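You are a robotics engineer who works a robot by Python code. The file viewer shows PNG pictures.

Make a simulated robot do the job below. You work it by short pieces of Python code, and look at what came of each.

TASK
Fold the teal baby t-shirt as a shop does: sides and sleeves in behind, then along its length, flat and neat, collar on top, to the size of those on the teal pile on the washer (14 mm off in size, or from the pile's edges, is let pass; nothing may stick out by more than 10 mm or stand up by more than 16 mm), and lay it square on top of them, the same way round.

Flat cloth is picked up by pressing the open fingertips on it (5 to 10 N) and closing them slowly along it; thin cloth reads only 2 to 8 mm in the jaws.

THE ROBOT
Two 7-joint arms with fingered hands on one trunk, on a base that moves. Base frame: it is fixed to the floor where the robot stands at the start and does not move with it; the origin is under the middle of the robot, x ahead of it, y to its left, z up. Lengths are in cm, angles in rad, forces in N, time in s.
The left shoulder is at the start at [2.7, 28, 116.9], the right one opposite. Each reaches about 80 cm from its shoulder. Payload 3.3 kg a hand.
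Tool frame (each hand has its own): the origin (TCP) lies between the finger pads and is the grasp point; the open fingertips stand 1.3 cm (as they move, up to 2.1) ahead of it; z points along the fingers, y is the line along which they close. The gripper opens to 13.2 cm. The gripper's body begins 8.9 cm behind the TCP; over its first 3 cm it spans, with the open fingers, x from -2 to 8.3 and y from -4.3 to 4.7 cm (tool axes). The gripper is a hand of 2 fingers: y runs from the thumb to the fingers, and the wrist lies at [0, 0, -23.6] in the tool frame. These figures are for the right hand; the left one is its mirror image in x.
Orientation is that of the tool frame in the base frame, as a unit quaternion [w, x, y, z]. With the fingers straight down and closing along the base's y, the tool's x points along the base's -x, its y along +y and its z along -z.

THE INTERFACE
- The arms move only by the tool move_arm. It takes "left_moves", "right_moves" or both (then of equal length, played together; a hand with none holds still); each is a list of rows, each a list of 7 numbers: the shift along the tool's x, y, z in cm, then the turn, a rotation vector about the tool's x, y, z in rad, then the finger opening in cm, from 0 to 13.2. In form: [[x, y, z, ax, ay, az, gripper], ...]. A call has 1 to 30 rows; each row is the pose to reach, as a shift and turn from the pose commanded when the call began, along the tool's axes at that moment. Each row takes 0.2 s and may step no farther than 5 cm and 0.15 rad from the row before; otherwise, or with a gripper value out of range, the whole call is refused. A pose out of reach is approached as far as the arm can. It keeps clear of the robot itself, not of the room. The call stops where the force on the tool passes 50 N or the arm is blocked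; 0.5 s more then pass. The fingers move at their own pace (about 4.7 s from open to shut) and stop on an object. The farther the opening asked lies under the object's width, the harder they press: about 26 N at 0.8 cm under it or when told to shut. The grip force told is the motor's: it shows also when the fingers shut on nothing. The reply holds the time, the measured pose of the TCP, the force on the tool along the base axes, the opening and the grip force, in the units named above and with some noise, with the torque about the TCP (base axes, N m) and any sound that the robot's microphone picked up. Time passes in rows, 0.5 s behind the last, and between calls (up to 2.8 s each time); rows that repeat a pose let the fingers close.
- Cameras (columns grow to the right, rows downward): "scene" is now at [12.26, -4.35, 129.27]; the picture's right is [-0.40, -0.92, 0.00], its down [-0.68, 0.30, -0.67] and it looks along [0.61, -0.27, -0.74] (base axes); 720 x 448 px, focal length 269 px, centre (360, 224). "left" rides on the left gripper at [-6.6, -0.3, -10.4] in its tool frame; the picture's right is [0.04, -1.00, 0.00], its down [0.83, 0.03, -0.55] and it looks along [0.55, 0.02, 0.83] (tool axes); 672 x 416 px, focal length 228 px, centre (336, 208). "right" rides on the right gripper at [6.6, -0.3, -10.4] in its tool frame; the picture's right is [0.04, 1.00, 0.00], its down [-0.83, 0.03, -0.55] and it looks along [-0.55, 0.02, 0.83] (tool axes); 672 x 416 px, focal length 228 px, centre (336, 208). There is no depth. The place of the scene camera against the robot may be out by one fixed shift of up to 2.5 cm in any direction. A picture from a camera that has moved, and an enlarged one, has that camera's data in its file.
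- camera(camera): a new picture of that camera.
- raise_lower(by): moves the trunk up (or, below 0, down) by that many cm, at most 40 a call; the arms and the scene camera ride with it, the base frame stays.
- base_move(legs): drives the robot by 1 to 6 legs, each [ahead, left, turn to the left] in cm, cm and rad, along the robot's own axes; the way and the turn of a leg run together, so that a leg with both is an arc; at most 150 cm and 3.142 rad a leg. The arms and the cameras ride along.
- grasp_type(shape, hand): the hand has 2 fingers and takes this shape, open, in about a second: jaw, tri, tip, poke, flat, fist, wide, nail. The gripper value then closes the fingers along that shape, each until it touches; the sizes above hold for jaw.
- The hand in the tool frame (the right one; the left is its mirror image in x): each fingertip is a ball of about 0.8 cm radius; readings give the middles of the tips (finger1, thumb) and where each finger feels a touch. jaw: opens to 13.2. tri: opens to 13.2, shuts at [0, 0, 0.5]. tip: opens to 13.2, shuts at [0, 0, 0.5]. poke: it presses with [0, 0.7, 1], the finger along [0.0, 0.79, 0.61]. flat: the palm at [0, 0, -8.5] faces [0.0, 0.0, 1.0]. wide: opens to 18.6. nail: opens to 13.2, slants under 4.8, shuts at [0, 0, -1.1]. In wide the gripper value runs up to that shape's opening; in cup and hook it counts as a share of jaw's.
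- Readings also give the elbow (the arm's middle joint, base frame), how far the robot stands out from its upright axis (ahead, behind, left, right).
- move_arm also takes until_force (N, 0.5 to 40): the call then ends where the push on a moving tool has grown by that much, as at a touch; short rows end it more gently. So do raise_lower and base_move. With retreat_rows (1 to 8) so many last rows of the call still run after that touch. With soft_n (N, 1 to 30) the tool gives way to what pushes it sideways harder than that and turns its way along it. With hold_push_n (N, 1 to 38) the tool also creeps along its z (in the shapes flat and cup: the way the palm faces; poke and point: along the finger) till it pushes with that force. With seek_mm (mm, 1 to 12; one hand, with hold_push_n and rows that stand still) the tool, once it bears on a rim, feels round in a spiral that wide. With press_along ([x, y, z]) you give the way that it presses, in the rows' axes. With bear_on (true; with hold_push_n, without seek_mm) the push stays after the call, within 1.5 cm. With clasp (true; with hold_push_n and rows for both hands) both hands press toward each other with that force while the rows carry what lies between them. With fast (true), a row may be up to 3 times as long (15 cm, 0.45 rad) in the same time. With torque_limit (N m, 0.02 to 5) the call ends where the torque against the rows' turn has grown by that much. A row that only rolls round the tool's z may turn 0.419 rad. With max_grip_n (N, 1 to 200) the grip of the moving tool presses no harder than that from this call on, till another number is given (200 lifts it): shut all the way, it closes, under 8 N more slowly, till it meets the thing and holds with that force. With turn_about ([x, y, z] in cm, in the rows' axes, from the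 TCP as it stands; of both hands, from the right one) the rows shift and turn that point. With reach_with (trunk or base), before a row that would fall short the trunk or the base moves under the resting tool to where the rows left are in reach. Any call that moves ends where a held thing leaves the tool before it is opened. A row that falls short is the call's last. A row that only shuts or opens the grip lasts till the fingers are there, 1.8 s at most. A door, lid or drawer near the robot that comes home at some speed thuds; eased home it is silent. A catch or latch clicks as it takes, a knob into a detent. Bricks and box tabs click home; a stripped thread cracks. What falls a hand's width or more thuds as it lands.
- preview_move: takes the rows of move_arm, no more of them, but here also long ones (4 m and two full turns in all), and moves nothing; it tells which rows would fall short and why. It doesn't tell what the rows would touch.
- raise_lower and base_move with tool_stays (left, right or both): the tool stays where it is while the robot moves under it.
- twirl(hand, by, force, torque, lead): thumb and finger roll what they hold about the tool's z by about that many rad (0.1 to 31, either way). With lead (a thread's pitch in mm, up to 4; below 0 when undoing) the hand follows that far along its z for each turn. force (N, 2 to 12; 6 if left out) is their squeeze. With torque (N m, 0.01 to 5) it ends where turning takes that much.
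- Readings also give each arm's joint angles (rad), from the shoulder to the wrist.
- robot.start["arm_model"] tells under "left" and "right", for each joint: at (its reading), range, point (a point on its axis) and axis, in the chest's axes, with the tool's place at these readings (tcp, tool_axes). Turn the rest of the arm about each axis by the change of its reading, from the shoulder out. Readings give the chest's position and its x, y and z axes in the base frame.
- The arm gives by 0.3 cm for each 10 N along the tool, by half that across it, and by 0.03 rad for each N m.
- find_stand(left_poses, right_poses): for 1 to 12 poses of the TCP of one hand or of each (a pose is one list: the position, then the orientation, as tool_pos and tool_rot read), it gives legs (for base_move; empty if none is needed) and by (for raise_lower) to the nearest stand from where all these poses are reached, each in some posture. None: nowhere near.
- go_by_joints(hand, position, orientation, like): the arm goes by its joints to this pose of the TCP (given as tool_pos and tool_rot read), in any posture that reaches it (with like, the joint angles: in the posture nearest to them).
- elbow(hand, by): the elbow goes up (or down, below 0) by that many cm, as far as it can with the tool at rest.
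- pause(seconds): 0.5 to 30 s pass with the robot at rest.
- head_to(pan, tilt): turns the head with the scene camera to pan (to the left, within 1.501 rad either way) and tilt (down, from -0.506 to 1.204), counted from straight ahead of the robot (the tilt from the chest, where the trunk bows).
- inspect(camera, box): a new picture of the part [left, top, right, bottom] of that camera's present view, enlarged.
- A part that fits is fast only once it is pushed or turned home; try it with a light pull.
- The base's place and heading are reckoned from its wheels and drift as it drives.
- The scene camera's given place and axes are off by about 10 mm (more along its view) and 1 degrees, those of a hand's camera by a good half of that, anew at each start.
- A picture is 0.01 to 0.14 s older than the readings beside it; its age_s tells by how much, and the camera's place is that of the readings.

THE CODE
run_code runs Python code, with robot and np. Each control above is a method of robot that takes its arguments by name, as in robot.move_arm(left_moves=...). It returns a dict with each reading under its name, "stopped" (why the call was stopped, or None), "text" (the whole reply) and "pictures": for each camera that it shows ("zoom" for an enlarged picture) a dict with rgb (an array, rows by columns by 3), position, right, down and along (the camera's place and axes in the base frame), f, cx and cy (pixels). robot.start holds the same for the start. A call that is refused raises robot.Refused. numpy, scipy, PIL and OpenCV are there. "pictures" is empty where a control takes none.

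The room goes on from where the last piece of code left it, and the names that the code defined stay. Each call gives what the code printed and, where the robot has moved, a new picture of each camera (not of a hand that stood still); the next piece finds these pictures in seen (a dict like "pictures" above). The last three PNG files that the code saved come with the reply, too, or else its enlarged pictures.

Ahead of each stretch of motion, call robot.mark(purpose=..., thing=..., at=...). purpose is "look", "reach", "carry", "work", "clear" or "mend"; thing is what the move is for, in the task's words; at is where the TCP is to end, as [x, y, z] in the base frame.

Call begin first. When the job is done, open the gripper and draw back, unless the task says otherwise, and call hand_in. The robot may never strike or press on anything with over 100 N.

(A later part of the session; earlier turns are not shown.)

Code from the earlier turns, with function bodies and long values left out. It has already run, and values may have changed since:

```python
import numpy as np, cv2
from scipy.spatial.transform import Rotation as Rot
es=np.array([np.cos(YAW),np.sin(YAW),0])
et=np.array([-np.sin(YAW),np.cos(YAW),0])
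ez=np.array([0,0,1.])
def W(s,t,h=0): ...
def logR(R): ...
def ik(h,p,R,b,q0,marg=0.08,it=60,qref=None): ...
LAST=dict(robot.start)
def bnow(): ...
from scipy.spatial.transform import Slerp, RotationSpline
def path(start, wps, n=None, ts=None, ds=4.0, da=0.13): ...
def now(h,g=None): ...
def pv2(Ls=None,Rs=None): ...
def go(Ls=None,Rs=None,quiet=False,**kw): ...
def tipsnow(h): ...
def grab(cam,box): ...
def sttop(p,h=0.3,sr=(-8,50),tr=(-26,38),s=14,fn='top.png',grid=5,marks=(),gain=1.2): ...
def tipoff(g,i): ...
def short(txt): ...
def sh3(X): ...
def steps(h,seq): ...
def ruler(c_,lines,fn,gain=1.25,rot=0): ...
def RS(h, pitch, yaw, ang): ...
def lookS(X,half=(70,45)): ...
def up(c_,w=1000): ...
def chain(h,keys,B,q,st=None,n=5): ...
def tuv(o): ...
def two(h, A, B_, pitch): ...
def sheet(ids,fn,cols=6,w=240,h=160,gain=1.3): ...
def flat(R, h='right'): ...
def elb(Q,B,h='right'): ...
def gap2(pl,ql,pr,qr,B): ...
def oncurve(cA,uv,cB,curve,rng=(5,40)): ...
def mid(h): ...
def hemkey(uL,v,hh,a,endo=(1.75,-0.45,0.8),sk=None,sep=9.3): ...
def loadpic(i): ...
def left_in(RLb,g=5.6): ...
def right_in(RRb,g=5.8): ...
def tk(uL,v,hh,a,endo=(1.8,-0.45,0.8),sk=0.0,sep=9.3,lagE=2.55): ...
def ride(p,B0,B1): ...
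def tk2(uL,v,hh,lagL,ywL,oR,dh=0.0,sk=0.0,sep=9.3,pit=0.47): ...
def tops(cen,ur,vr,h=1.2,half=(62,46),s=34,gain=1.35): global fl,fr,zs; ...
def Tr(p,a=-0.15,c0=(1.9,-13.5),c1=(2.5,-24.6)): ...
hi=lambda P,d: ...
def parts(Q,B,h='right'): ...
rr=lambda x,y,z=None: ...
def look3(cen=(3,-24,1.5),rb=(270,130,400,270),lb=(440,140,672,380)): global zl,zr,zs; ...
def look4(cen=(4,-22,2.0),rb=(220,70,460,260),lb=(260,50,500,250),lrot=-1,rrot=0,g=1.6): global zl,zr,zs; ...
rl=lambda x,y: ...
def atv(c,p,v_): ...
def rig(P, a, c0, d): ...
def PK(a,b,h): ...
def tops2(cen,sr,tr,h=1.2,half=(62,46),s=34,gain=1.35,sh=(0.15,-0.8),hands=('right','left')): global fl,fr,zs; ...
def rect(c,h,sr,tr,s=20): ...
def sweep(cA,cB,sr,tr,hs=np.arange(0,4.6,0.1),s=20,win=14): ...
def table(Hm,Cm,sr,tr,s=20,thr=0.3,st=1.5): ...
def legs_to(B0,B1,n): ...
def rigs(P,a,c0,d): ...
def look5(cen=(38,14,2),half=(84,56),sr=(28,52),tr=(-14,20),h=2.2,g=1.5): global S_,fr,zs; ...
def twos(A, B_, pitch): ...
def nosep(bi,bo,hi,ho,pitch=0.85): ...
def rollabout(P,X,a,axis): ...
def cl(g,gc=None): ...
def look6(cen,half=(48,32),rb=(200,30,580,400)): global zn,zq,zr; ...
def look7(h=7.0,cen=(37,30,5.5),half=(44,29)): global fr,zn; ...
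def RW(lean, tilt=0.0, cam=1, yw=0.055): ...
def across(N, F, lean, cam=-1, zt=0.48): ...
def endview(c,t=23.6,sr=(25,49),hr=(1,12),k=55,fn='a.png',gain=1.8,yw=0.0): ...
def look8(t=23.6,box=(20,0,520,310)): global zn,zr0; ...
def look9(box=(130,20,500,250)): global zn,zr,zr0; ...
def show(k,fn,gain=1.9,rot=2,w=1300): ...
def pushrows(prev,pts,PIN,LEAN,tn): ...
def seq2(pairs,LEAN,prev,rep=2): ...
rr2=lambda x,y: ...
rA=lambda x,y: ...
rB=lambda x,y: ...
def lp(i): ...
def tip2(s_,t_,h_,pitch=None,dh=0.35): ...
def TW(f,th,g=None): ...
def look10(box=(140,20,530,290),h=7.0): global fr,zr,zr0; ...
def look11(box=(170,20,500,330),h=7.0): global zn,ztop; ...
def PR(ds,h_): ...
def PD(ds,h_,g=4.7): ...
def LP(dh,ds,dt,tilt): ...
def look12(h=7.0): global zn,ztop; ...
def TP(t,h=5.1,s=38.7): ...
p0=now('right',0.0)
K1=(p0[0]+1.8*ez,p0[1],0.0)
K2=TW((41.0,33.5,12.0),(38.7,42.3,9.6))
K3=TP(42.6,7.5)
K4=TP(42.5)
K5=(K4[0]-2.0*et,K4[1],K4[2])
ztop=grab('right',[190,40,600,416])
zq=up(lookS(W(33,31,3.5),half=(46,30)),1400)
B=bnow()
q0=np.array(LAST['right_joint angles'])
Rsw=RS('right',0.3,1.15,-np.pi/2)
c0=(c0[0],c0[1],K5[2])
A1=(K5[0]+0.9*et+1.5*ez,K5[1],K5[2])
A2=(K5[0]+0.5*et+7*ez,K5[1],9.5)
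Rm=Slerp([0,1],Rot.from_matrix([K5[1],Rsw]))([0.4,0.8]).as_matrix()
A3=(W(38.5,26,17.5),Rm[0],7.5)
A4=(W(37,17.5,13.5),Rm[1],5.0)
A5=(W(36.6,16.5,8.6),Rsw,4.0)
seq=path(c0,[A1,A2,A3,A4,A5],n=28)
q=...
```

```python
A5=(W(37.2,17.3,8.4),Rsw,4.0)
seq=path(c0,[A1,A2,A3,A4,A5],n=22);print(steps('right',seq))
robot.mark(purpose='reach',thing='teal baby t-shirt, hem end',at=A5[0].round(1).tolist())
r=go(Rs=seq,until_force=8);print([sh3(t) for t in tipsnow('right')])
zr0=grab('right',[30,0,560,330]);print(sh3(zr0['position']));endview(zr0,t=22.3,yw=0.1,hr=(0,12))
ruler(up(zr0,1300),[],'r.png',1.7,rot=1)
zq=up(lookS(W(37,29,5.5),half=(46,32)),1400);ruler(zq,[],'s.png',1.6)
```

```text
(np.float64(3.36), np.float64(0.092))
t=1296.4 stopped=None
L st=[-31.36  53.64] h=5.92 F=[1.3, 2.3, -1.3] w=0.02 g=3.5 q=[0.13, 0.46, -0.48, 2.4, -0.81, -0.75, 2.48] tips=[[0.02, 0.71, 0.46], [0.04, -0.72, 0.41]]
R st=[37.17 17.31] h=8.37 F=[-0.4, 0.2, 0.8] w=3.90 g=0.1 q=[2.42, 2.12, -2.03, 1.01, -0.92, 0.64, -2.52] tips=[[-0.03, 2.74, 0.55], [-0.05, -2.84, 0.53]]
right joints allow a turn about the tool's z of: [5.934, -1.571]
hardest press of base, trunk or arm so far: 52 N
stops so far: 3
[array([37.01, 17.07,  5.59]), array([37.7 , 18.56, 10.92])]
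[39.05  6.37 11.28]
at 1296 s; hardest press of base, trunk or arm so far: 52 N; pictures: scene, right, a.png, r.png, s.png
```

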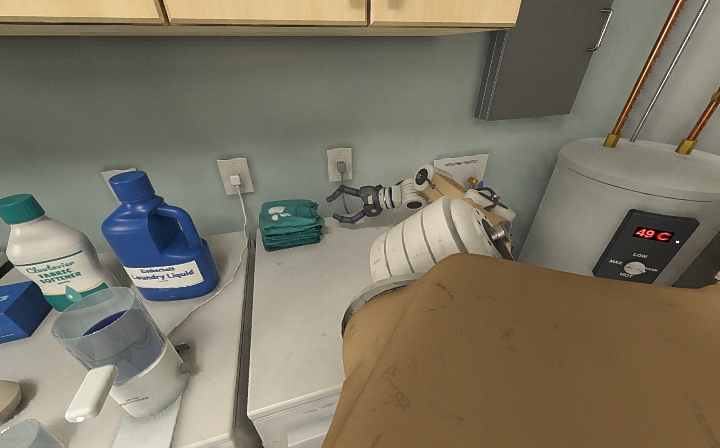

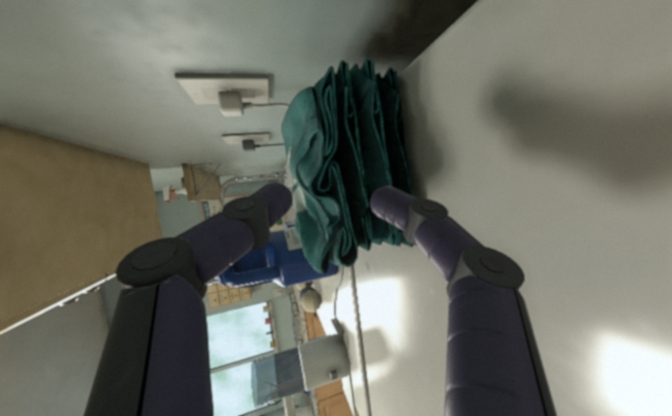

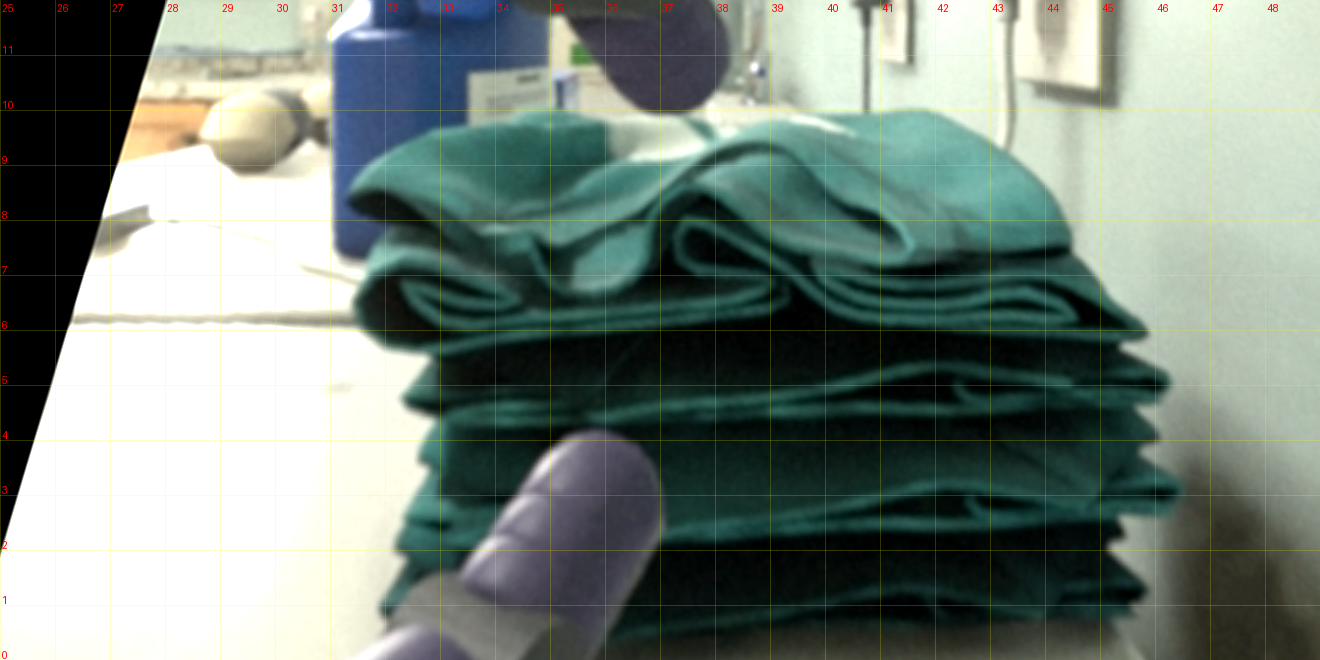

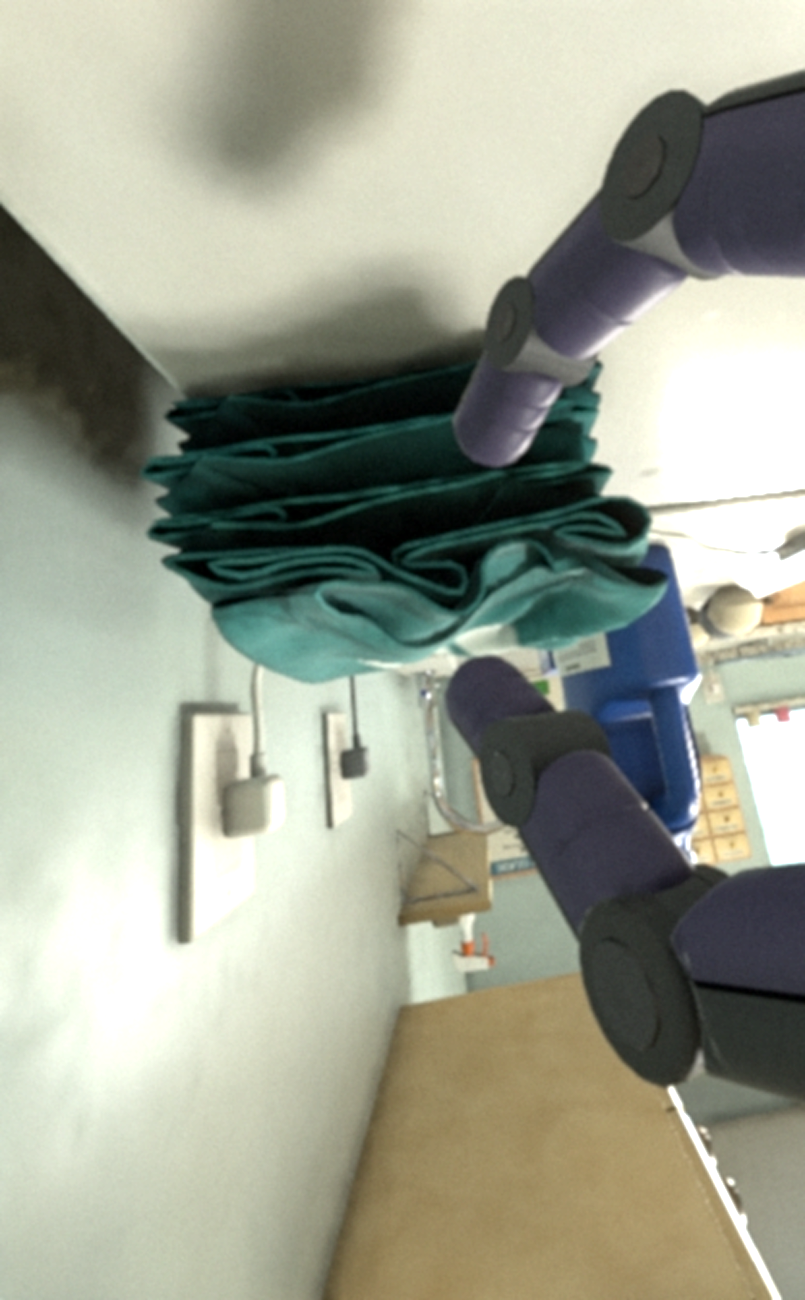

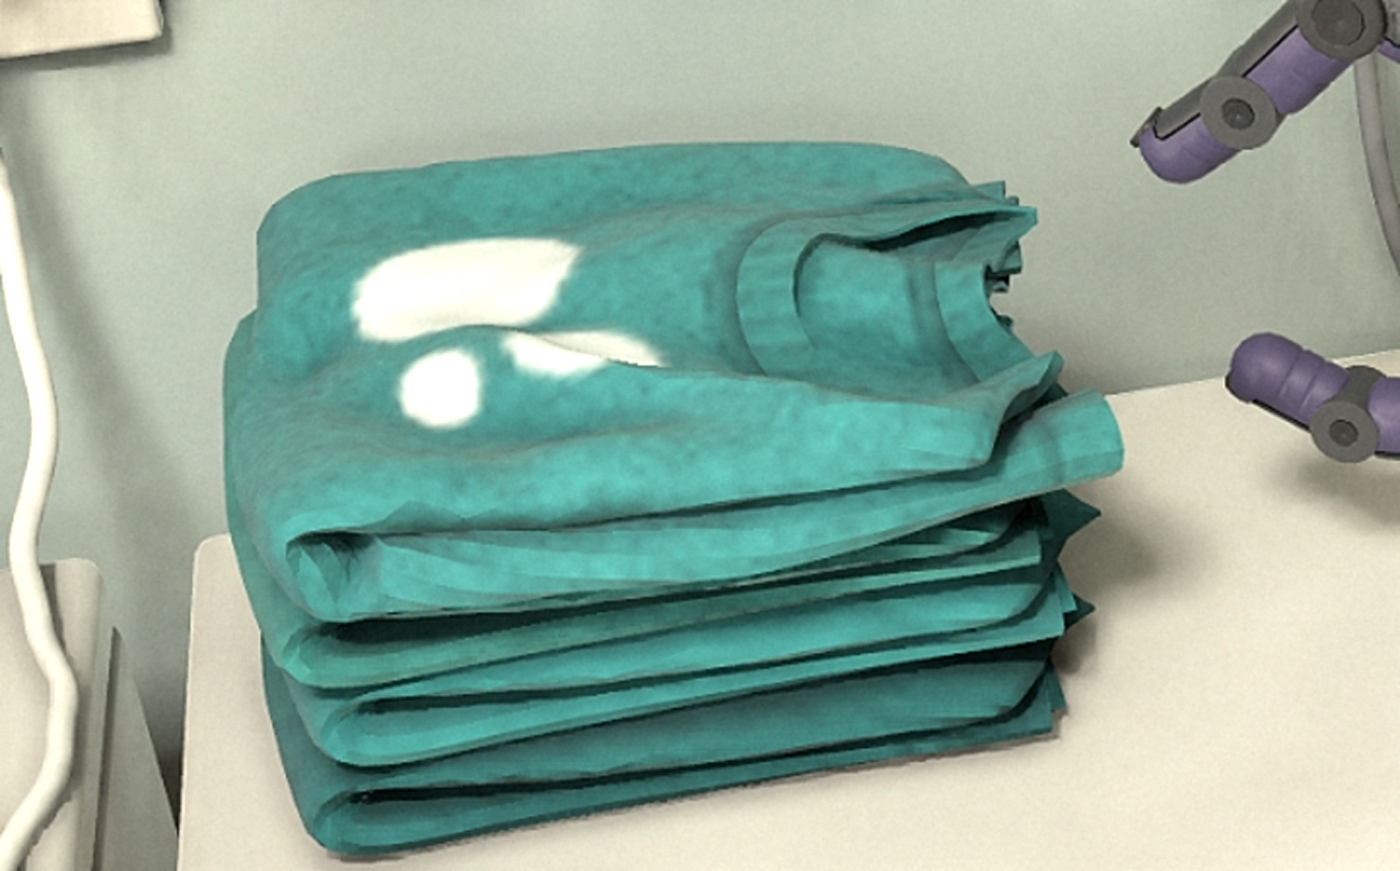

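```python
zend0=zr0;zq0=zq
Rs2=RS('right',0.45,1.3,-np.pi/2)
def SW(f,g=4.2,R=None):
    R=Rs2 if R is None else R
    return (W(*f)-R@tipoff(g,0),R,g)
seq=path(now('right',4.0),[SW((38.4,19.6,5.15)),SW((38.6,20.5,5.1))],n=8);print(steps('right',seq),short(pv2(Rs=seq+[SW((38.6,22.2,5.1))])))
robot.mark(purpose='reach',thing='teal baby t-shirt, hem end',at=SW((38.6,22.1,5.1))[0].round(1).tolist())
r=go(Rs=seq,quiet=True,until_force=4)
def tch(): return LAST.get('right_touch') if 'right_touch' in r['text'] else None
print([sh3(t) for t in tipsnow('right')],tch(),r['right_ft_force'])
for t_ in (20.8,21.1,21.4,21.75,22.1):
    if tch() is not None: break
    r=go(Rs=[SW((38.6,t_,5.1))],quiet=True);print([sh3(t) for t in tipsnow('right')],tch(),r['right_ft_force'])
zq=up(lookS(W(37,29,5.5),half=(46,32)),1400);ruler(zq,[],'s.png',1.6)
zr0=grab('right',[130,20,500,330]);print(sh3(zr0['position']));endview(zr0,t=22.0,yw=0.1,hr=(0,12))
```

```text
(np.float64(0.77), np.float64(0.032)) every row is in reach
[array([38.67, 20.44,  4.96]), array([39.4 , 22.89, 10.19])] None [-0.3, -0.3, 0.8]
[array([38.56, 20.8 ,  5.03]), array([39.29, 23.25, 10.26])] [[-0.47, 2.92, 1.52], None] [-0.2, -0.1, 0.8]
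[42.44 11.58 12.13]
at 1300 s; hardest press of base, trunk or arm so far: 52 N; pictures: scene, right, s.png, a.png
```

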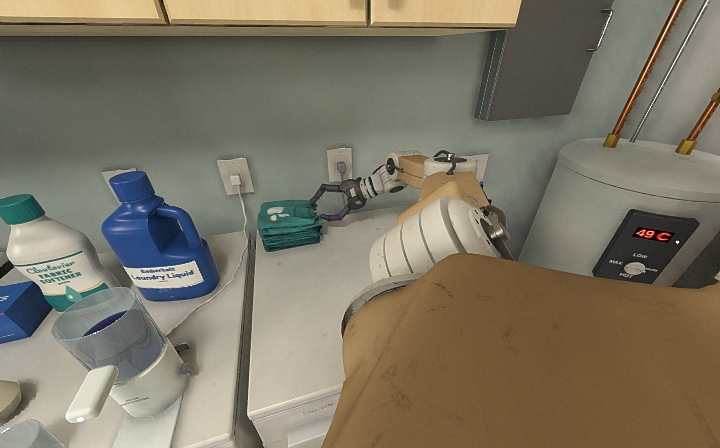

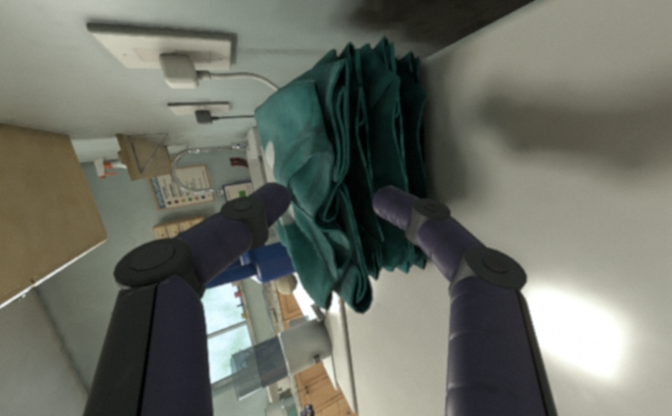

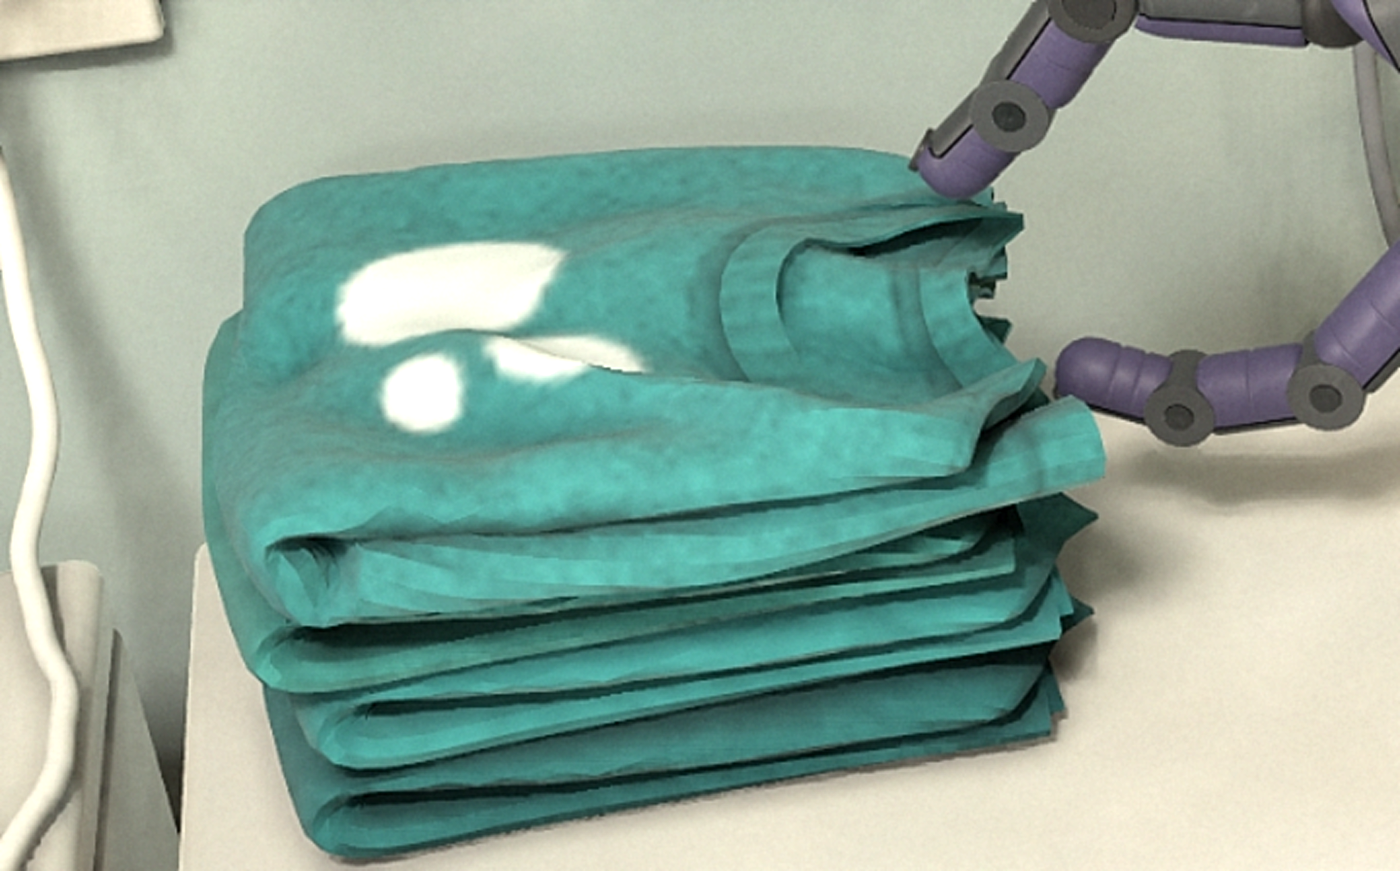

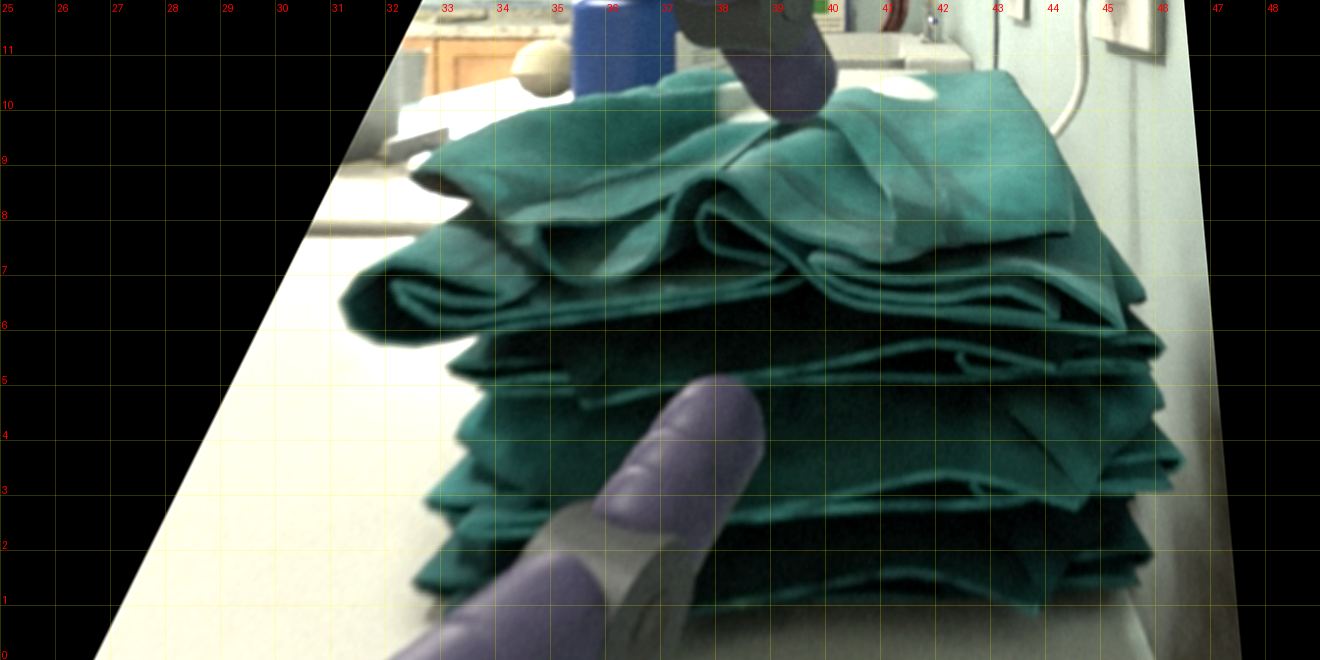

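```python
LE=0.6
c0=now('right',4.2)
P1=(c0[0]-1.3*et+0.8*ez,c0[1],4.2)
P3=across((35.9,23.4,10.2),(40.4,23.4,10.2),LE);P4=across((35.9,24.4,8.6),(40.4,24.4,8.6),LE)
Rm=Slerp([0,1],Rot.from_matrix([c0[1],P3[1]]))([0.35])[0].as_matrix()
P2=(W(38.4,20.6,11.6),Rm,3.6)
seq=path(c0,[P1,P2,P3,P4],n=18);print(np.linalg.norm(logR(c0[1]@P3[1].T)),steps('right',seq),short(pv2(Rs=seq)))
B=bnow();q=np.array(LAST['right_joint angles'])
for i,(p,R,g) in enumerate(seq):
    q,e,P=ik('right',p,R,B,q,it=30)
    if i%2==0 or i==17: print(i,round(e,2),'tips',[sh3(p+R@tipoff(g,j)).round(1).tolist() for j in (0,1)],'wr',sh3(P[5]).round(0),'el',sh3(P[3]).round(0),q.round(2))
```

```text
1.482210307274256 (np.float64(2.03), np.float64(0.089)) every row is in reach
0 0.0 tips [[38.5, 19.5, 6.3], [39.3, 21.9, 11.4]] wr [33. -0. 20.] el [ 9. -1. 28.] [ 2.31  1.79 -2.33  0.76 -0.76  0.91 -2.35]
2 0.0 tips [[37.9, 19.6, 7.9], [39.7, 21.9, 12.6]] wr [33.  1. 22.] el [ 9. -2. 29.] [ 2.25  1.78 -2.11  0.79 -0.98  0.74 -2.3 ]
4 0.0 tips [[37.4, 19.8, 9.1], [39.9, 22.0, 13.2]] wr [32.  2. 25.] el [ 9. -1. 30.] [ 2.25  1.75 -1.99  0.79 -1.13  0.6  -2.18]
6 0.0 tips [[36.9, 20.0, 9.6], [40.1, 22.0, 13.1]] wr [33.  3. 26.] el [10. -0. 31.] [ 2.25  1.7  -1.96  0.76 -1.22  0.53 -2.04]
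8 0.01 tips [[36.6, 20.4, 9.8], [40.3, 22.0, 12.7]] wr [33.  4. 28.] el [11.  2. 32.] [ 2.24  1.62 -1.98  0.67 -1.27  0.53 -1.9 ]
10 0.01 tips [[36.3, 20.8, 10.1], [40.5, 22.1, 12.3]] wr [34.  5. 29.] el [12.  5. 34.] [ 2.17  1.48 -2.06  0.51 -1.3   0.65 -1.77]
12 0.02 tips [[36.1, 21.4, 10.2], [40.6, 22.3, 11.7]] wr [35.  7. 29.] el [13.  9. 35.] [ 2.08  1.32 -2.33  0.35 -1.22  0.96 -1.54]
14 0.49 tips [[36.0, 22.2, 10.3], [40.6, 22.7, 11.1]] wr [36.  8. 30.] el [13. 11. 34.] [ 2.    1.24 -2.49  0.3  -1.11  1.15 -1.26]
16 1.96 tips [[36.0, 23.2, 10.2], [40.5, 23.3, 10.3]] wr [36. 10. 30.] el [13. 12. 34.] [ 1.95  1.21 -2.49  0.3  -1.1   1.17 -1.06]
17 1.18 tips [[36.0, 24.4, 8.6], [40.4, 24.4, 8.6]] wr [37. 11. 28.] el [13. 13. 33.] [ 1.84  1.19 -2.49  0.3  -0.92  1.24 -0.87]
at 1300 s; hardest press of base, trunk or arm so far: 52 N; pictures: scene
```

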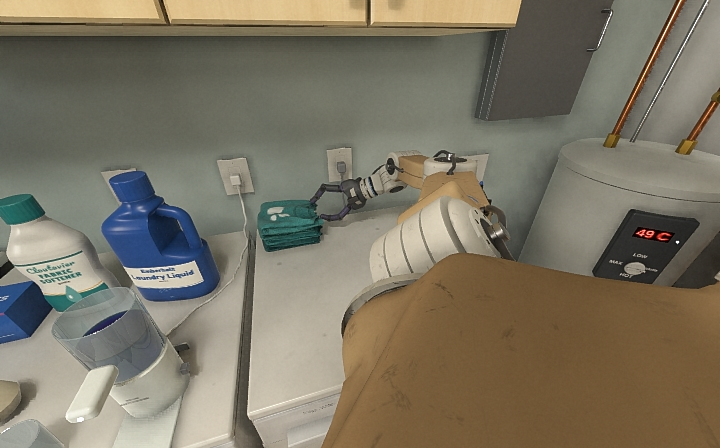

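```python
def AX(c,g,yaw,tilt,lean):
    l=np.array([np.cos(yaw)*np.cos(tilt),np.sin(yaw)*np.cos(tilt),np.sin(tilt)])*(g+1.63)/2;c=np.array(c,float)
    P=across(c-l,c+l,lean);return (P[0],P[1],g)
for yaw,tilt,lean in [(0,0,0.6),(-0.12,0.05,0.7),(-0.2,0.05,0.7),(-0.15,0.1,0.8),(-0.2,0.1,0.7)]:
    ks=[AX((38.15,23.4,10.2),2.9,yaw,tilt,lean),AX((38.15,24.4,7.3),2.9,yaw,tilt,lean),AX((38.6,24.4,7.3),0.3,yaw,tilt,lean),AX((40.9,25,9.3),0.3,yaw,tilt+0.08,lean)]
    seq=path(c0,[P1,P2]+ks,n=28)
    E,Q=chain('right',[P1,P2]+ks,B,np.array(LAST['right_joint angles']),st=c0)
    print(yaw,tilt,lean,short(pv2(Rs=seq)),E.max().round(2),Q[-1].round(2),sh3(ks[-1][0]-23.6*ks[-1][1][:,2]))
```

```text
0 0 0.6 [('right', '24', '(1 is at the shoulder)')] 2.18 [ 1.84  1.19 -2.49  0.3  -0.76  1.19 -0.77] [39.31 11.4  29.11]
-0.12 0.05 0.7 every row is in reach 0.03 [ 1.94  1.33 -2.24  0.45 -0.94  0.91 -0.91] [36.67  9.88 27.56]
-0.2 0.05 0.7 every row is in reach 0.03 [ 2.16  1.44 -2.27  0.68 -0.97  0.66 -0.83] [35.48 10.27 27.56]
-0.15 0.1 0.8 every row is in reach 0.01 [ 2.24  1.52 -2.36  0.74 -0.84  0.72 -0.87] [35.35  8.37 25.81]
-0.2 0.1 0.7 every row is in reach 0.02 [ 2.29  1.51 -2.3   0.8  -0.98  0.52 -0.86] [34.59 10.45 27.42]
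at 1300 s; hardest press of base, trunk or arm so far: 52 N; pictures: scene
```

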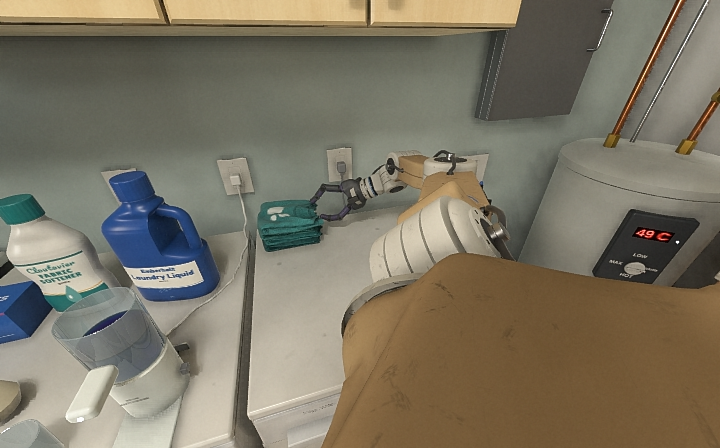

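```python
LE=0.7
def AC(N,F,g=None):
    P=across(N,F,LE);return P if g is None else (P[0],P[1],g)
P3=AC((35.9,23.6,10.0),(40.4,23.15,10.5));P4=AC((35.9,24.55,8.1),(40.4,24.1,8.55))
Rm=Slerp([0,1],Rot.from_matrix([c0[1],P3[1]]))([0.35])[0].as_matrix()
P2=(W(38.4,20.6,11.6),Rm,3.6)
seq=path(c0,[P1,P2,P3,P4],n=17);print(steps('right',seq),short(pv2(Rs=seq)))
robot.mark(purpose='reach',thing='teal baby t-shirt, hem end',at=P4[0].round(1).tolist())
r=go(Rs=seq,until_force=4,quiet=True);print(r['stopped'],[sh3(t) for t in tipsnow('right')],tch(),r['right_ft_force'],np.round(LAST['right_joint angles'],2))
def lookE(t=22.3,box=(60,0,560,330)):
    global zr0,zq
    zr0=grab('right',list(box));print(sh3(zr0['position']));endview(zr0,t=t,yw=0.1,hr=(1,13))
    zq=up(lookS(W(37,29,5.5),half=(46,32)),1400);ruler(zq,[],'s.png',1.6)
lookE()
```

```text
(np.float64(2.25), np.float64(0.091)) every row is in reach
None [array([35.86, 24.68,  8.05]), array([40.43, 24.21,  8.5 ])] None [-0.1, 0.1, 0.9] [ 2.04  1.45 -2.08  0.64 -1.14  0.68 -1.03]
[36.68 13.17 12.05]
at 1305 s; hardest press of base, trunk or arm so far: 52 N; pictures: scene, right, a.png, s.png
```

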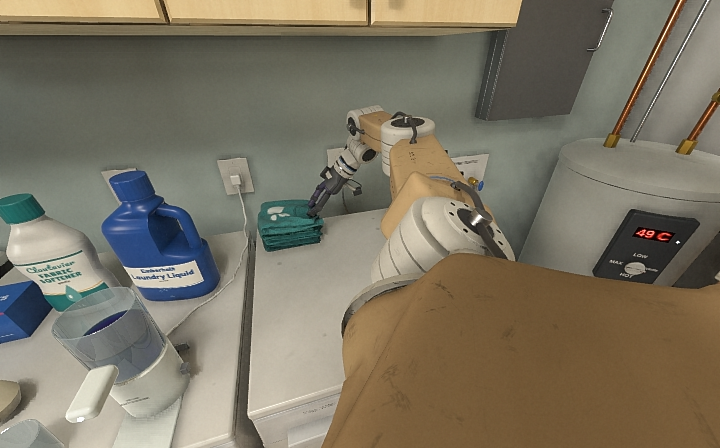

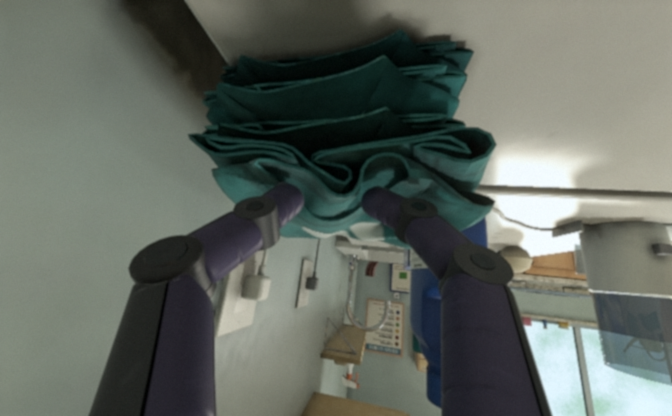

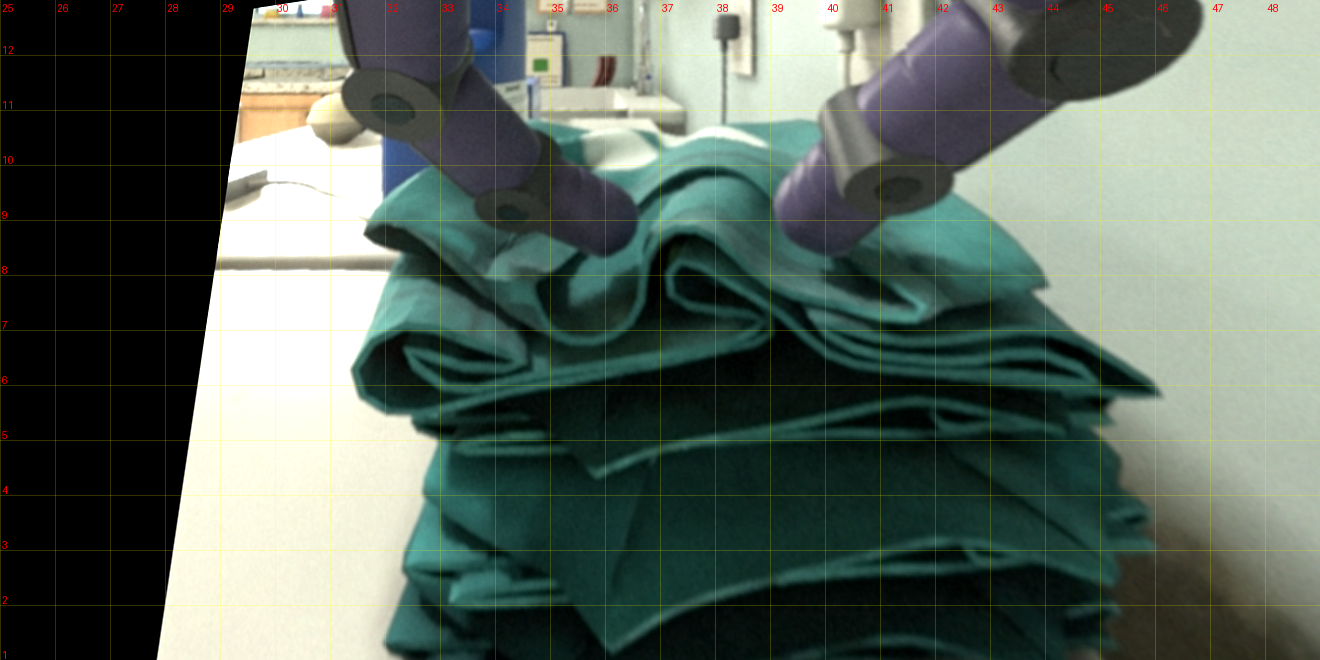

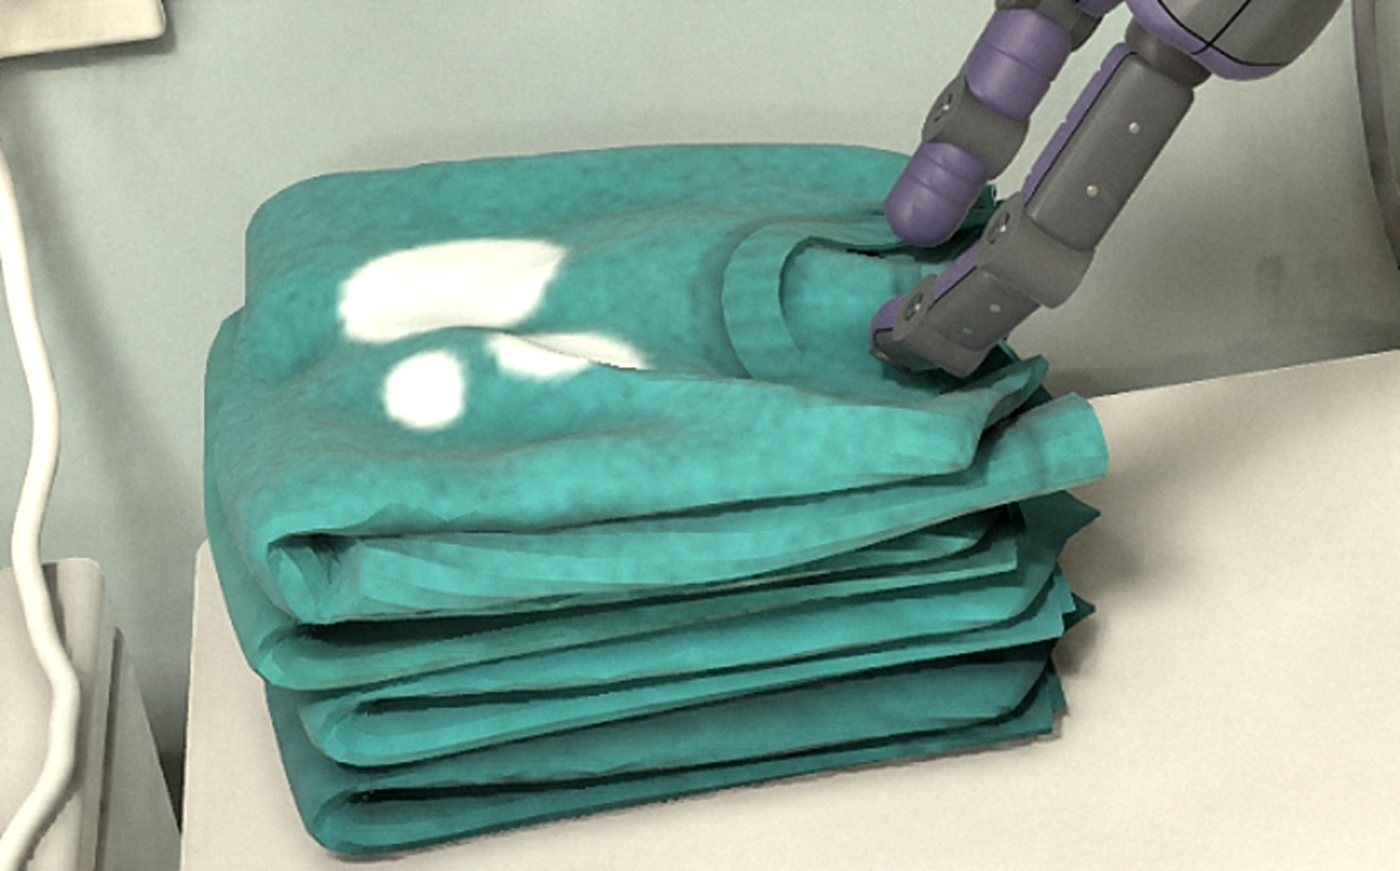

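```python
Na,Fa=np.array((35.95,24.8,7.3)),np.array((40.35,24.4,7.65))
Nb,Fb=np.array((38.2,24.75,7.25)),np.array((40.0,24.6,7.6))
P5=AC(Na,Fa)
seq=path(now('right',P4[2]),[P5],n=3)
n=9
for i in range(1,n+1):
    a=i/n;P=AC(Na+(Nb-Na)*a,Fa+(Fb-Fa)*a);seq.append((P[0],P[1],P[2] if P[2]>=1.2 else 0.0))
print([round(k[2],2) for k in seq],steps('right',seq))
seq+=[seq[-1]]*2
robot.mark(purpose='reach',thing='teal baby t-shirt, hem end',at=seq[-1][0].round(1).tolist())
r=go(Rs=seq,quiet=True,max_grip_n=14);print(r['stopped'],[sh3(t) for t in tipsnow('right')],tch(),r['right_ft_force'],r['right_width'],r['right_gripper_force'])
lookE(t=23)
```

```text
[2.88, 2.84, 2.8, 2.51, 2.22, 1.93, 1.65, 1.36, 0.0, 0.0, 0.0, 0.0] (np.float64(0.29), np.float64(0.026))
None [array([38.45, 24.48,  7.5 ]), array([40.26, 24.3 ,  7.81])] None [-0.4, 0.1, 1.2] 1.2 14.6
[37.47 13.43 11.15]
at 1308 s; hardest press of base, trunk or arm so far: 52 N; pictures: scene, right, a.png, s.png
```

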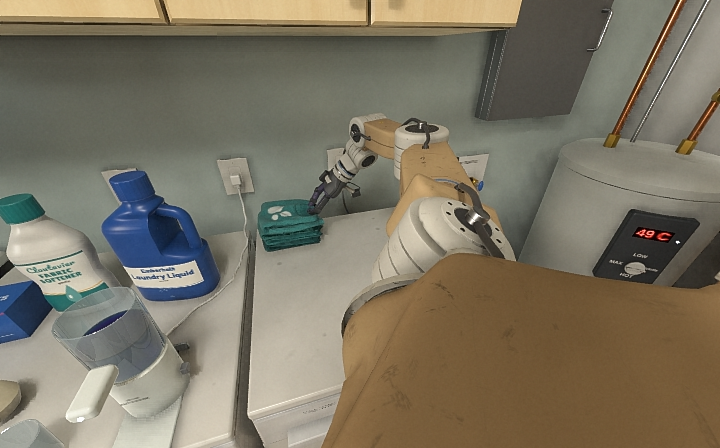

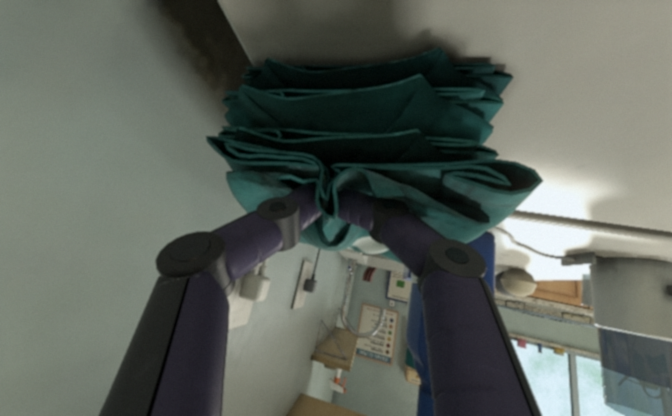

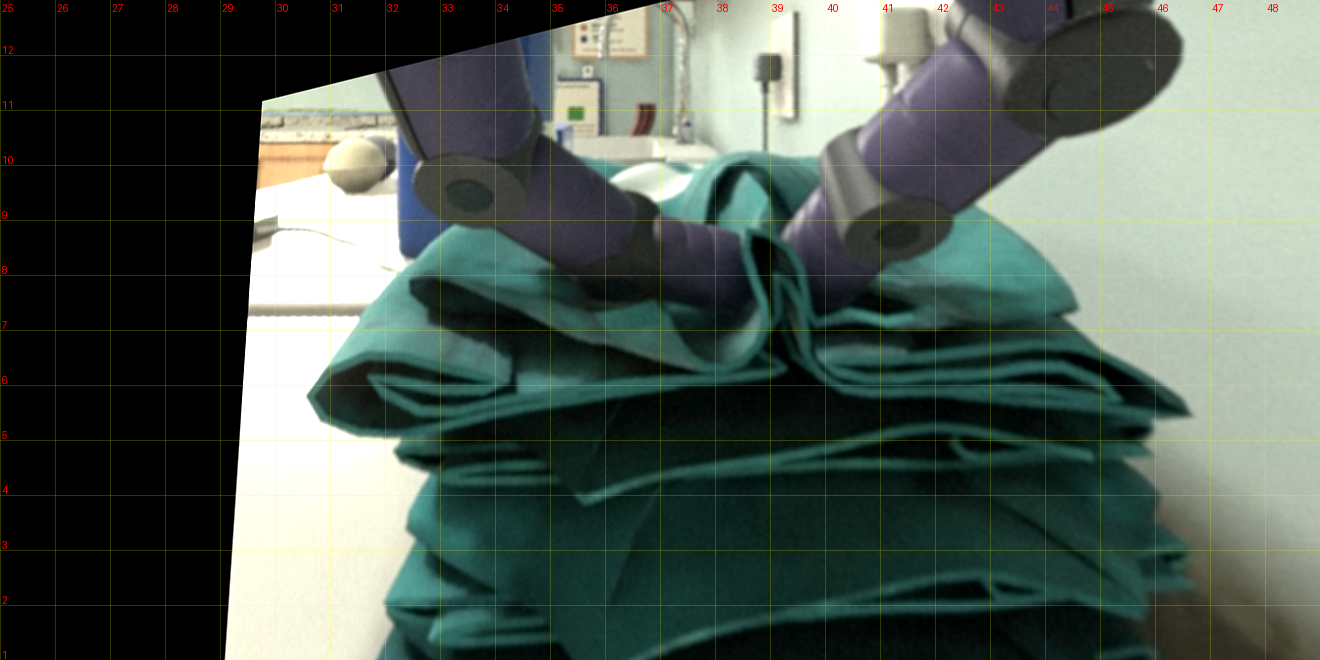

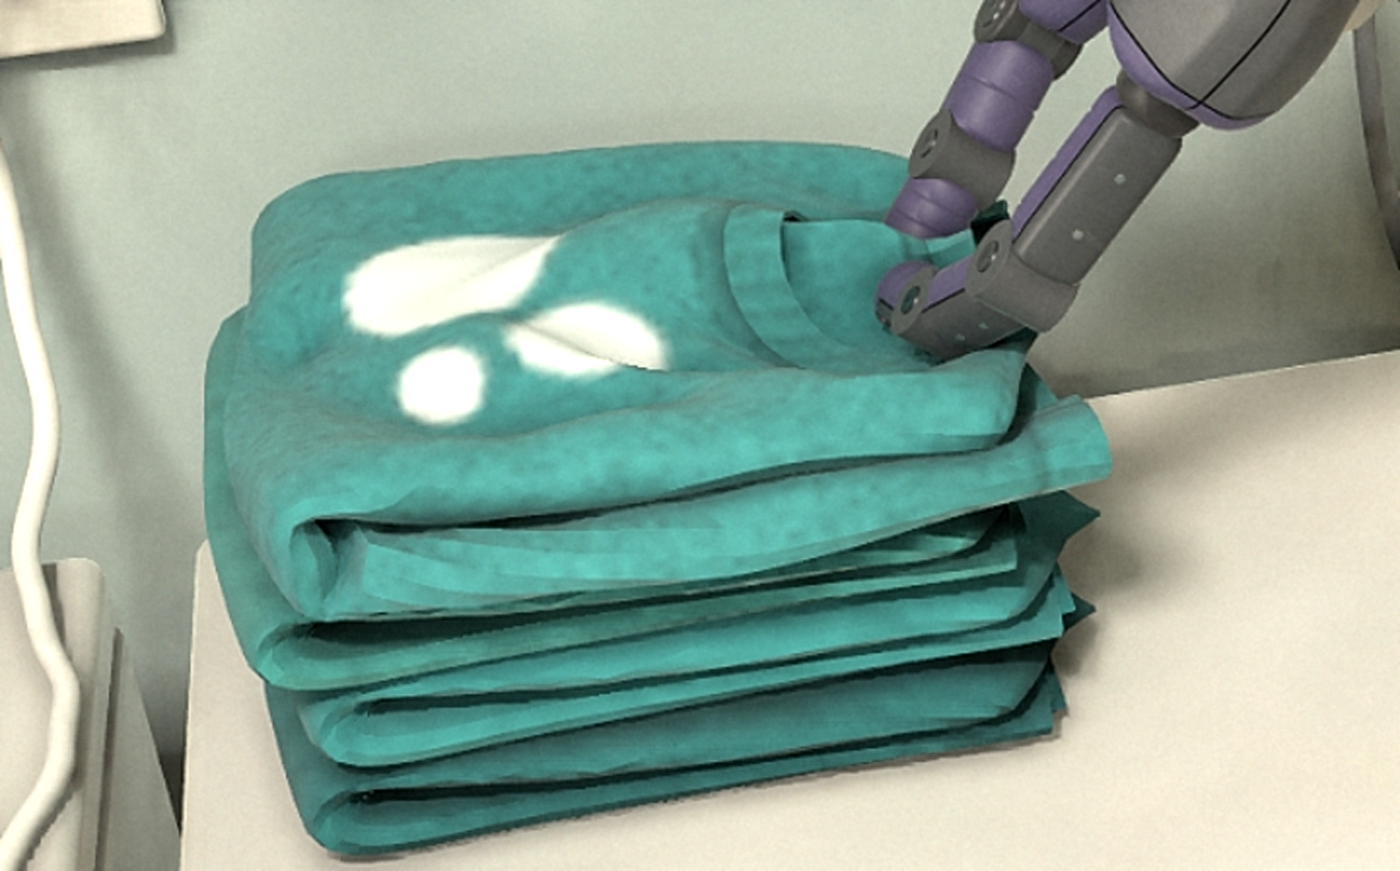

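```python
G0=(seq[-1][0],seq[-1][1],0.0);zq1=zq
def GP(ds,dt,dh,g=0.0): return (G0[0]+ds*es+dt*et+dh*ez,G0[1],g)
seq=path(G0,[GP(0.1,0.2,1.4),GP(1.4,0.5,1.9)],n=9);print(steps('right',seq),short(pv2(Rs=seq)))
robot.mark(purpose='work',thing='teal baby t-shirt, hem end',at=seq[-1][0].round(1).tolist())
r=go(Rs=seq,quiet=True);print(r['stopped'],[sh3(t) for t in tipsnow('right')],tch(),r['right_ft_force'],r['right_width'],r['right_gripper_force'])
lookE(t=23)
```

```text
(np.float64(0.42), np.float64(0.002)) every row is in reach
None [array([39.68, 25.2 ,  9.44]), array([41.65, 24.93,  9.74])] None [-0.4, 0.0, 0.8] 1.16 14.3
[38.86 14.05 13.08]
at 1310 s; hardest press of base, trunk or arm so far: 52 N; pictures: scene, right, a.png, s.png
```

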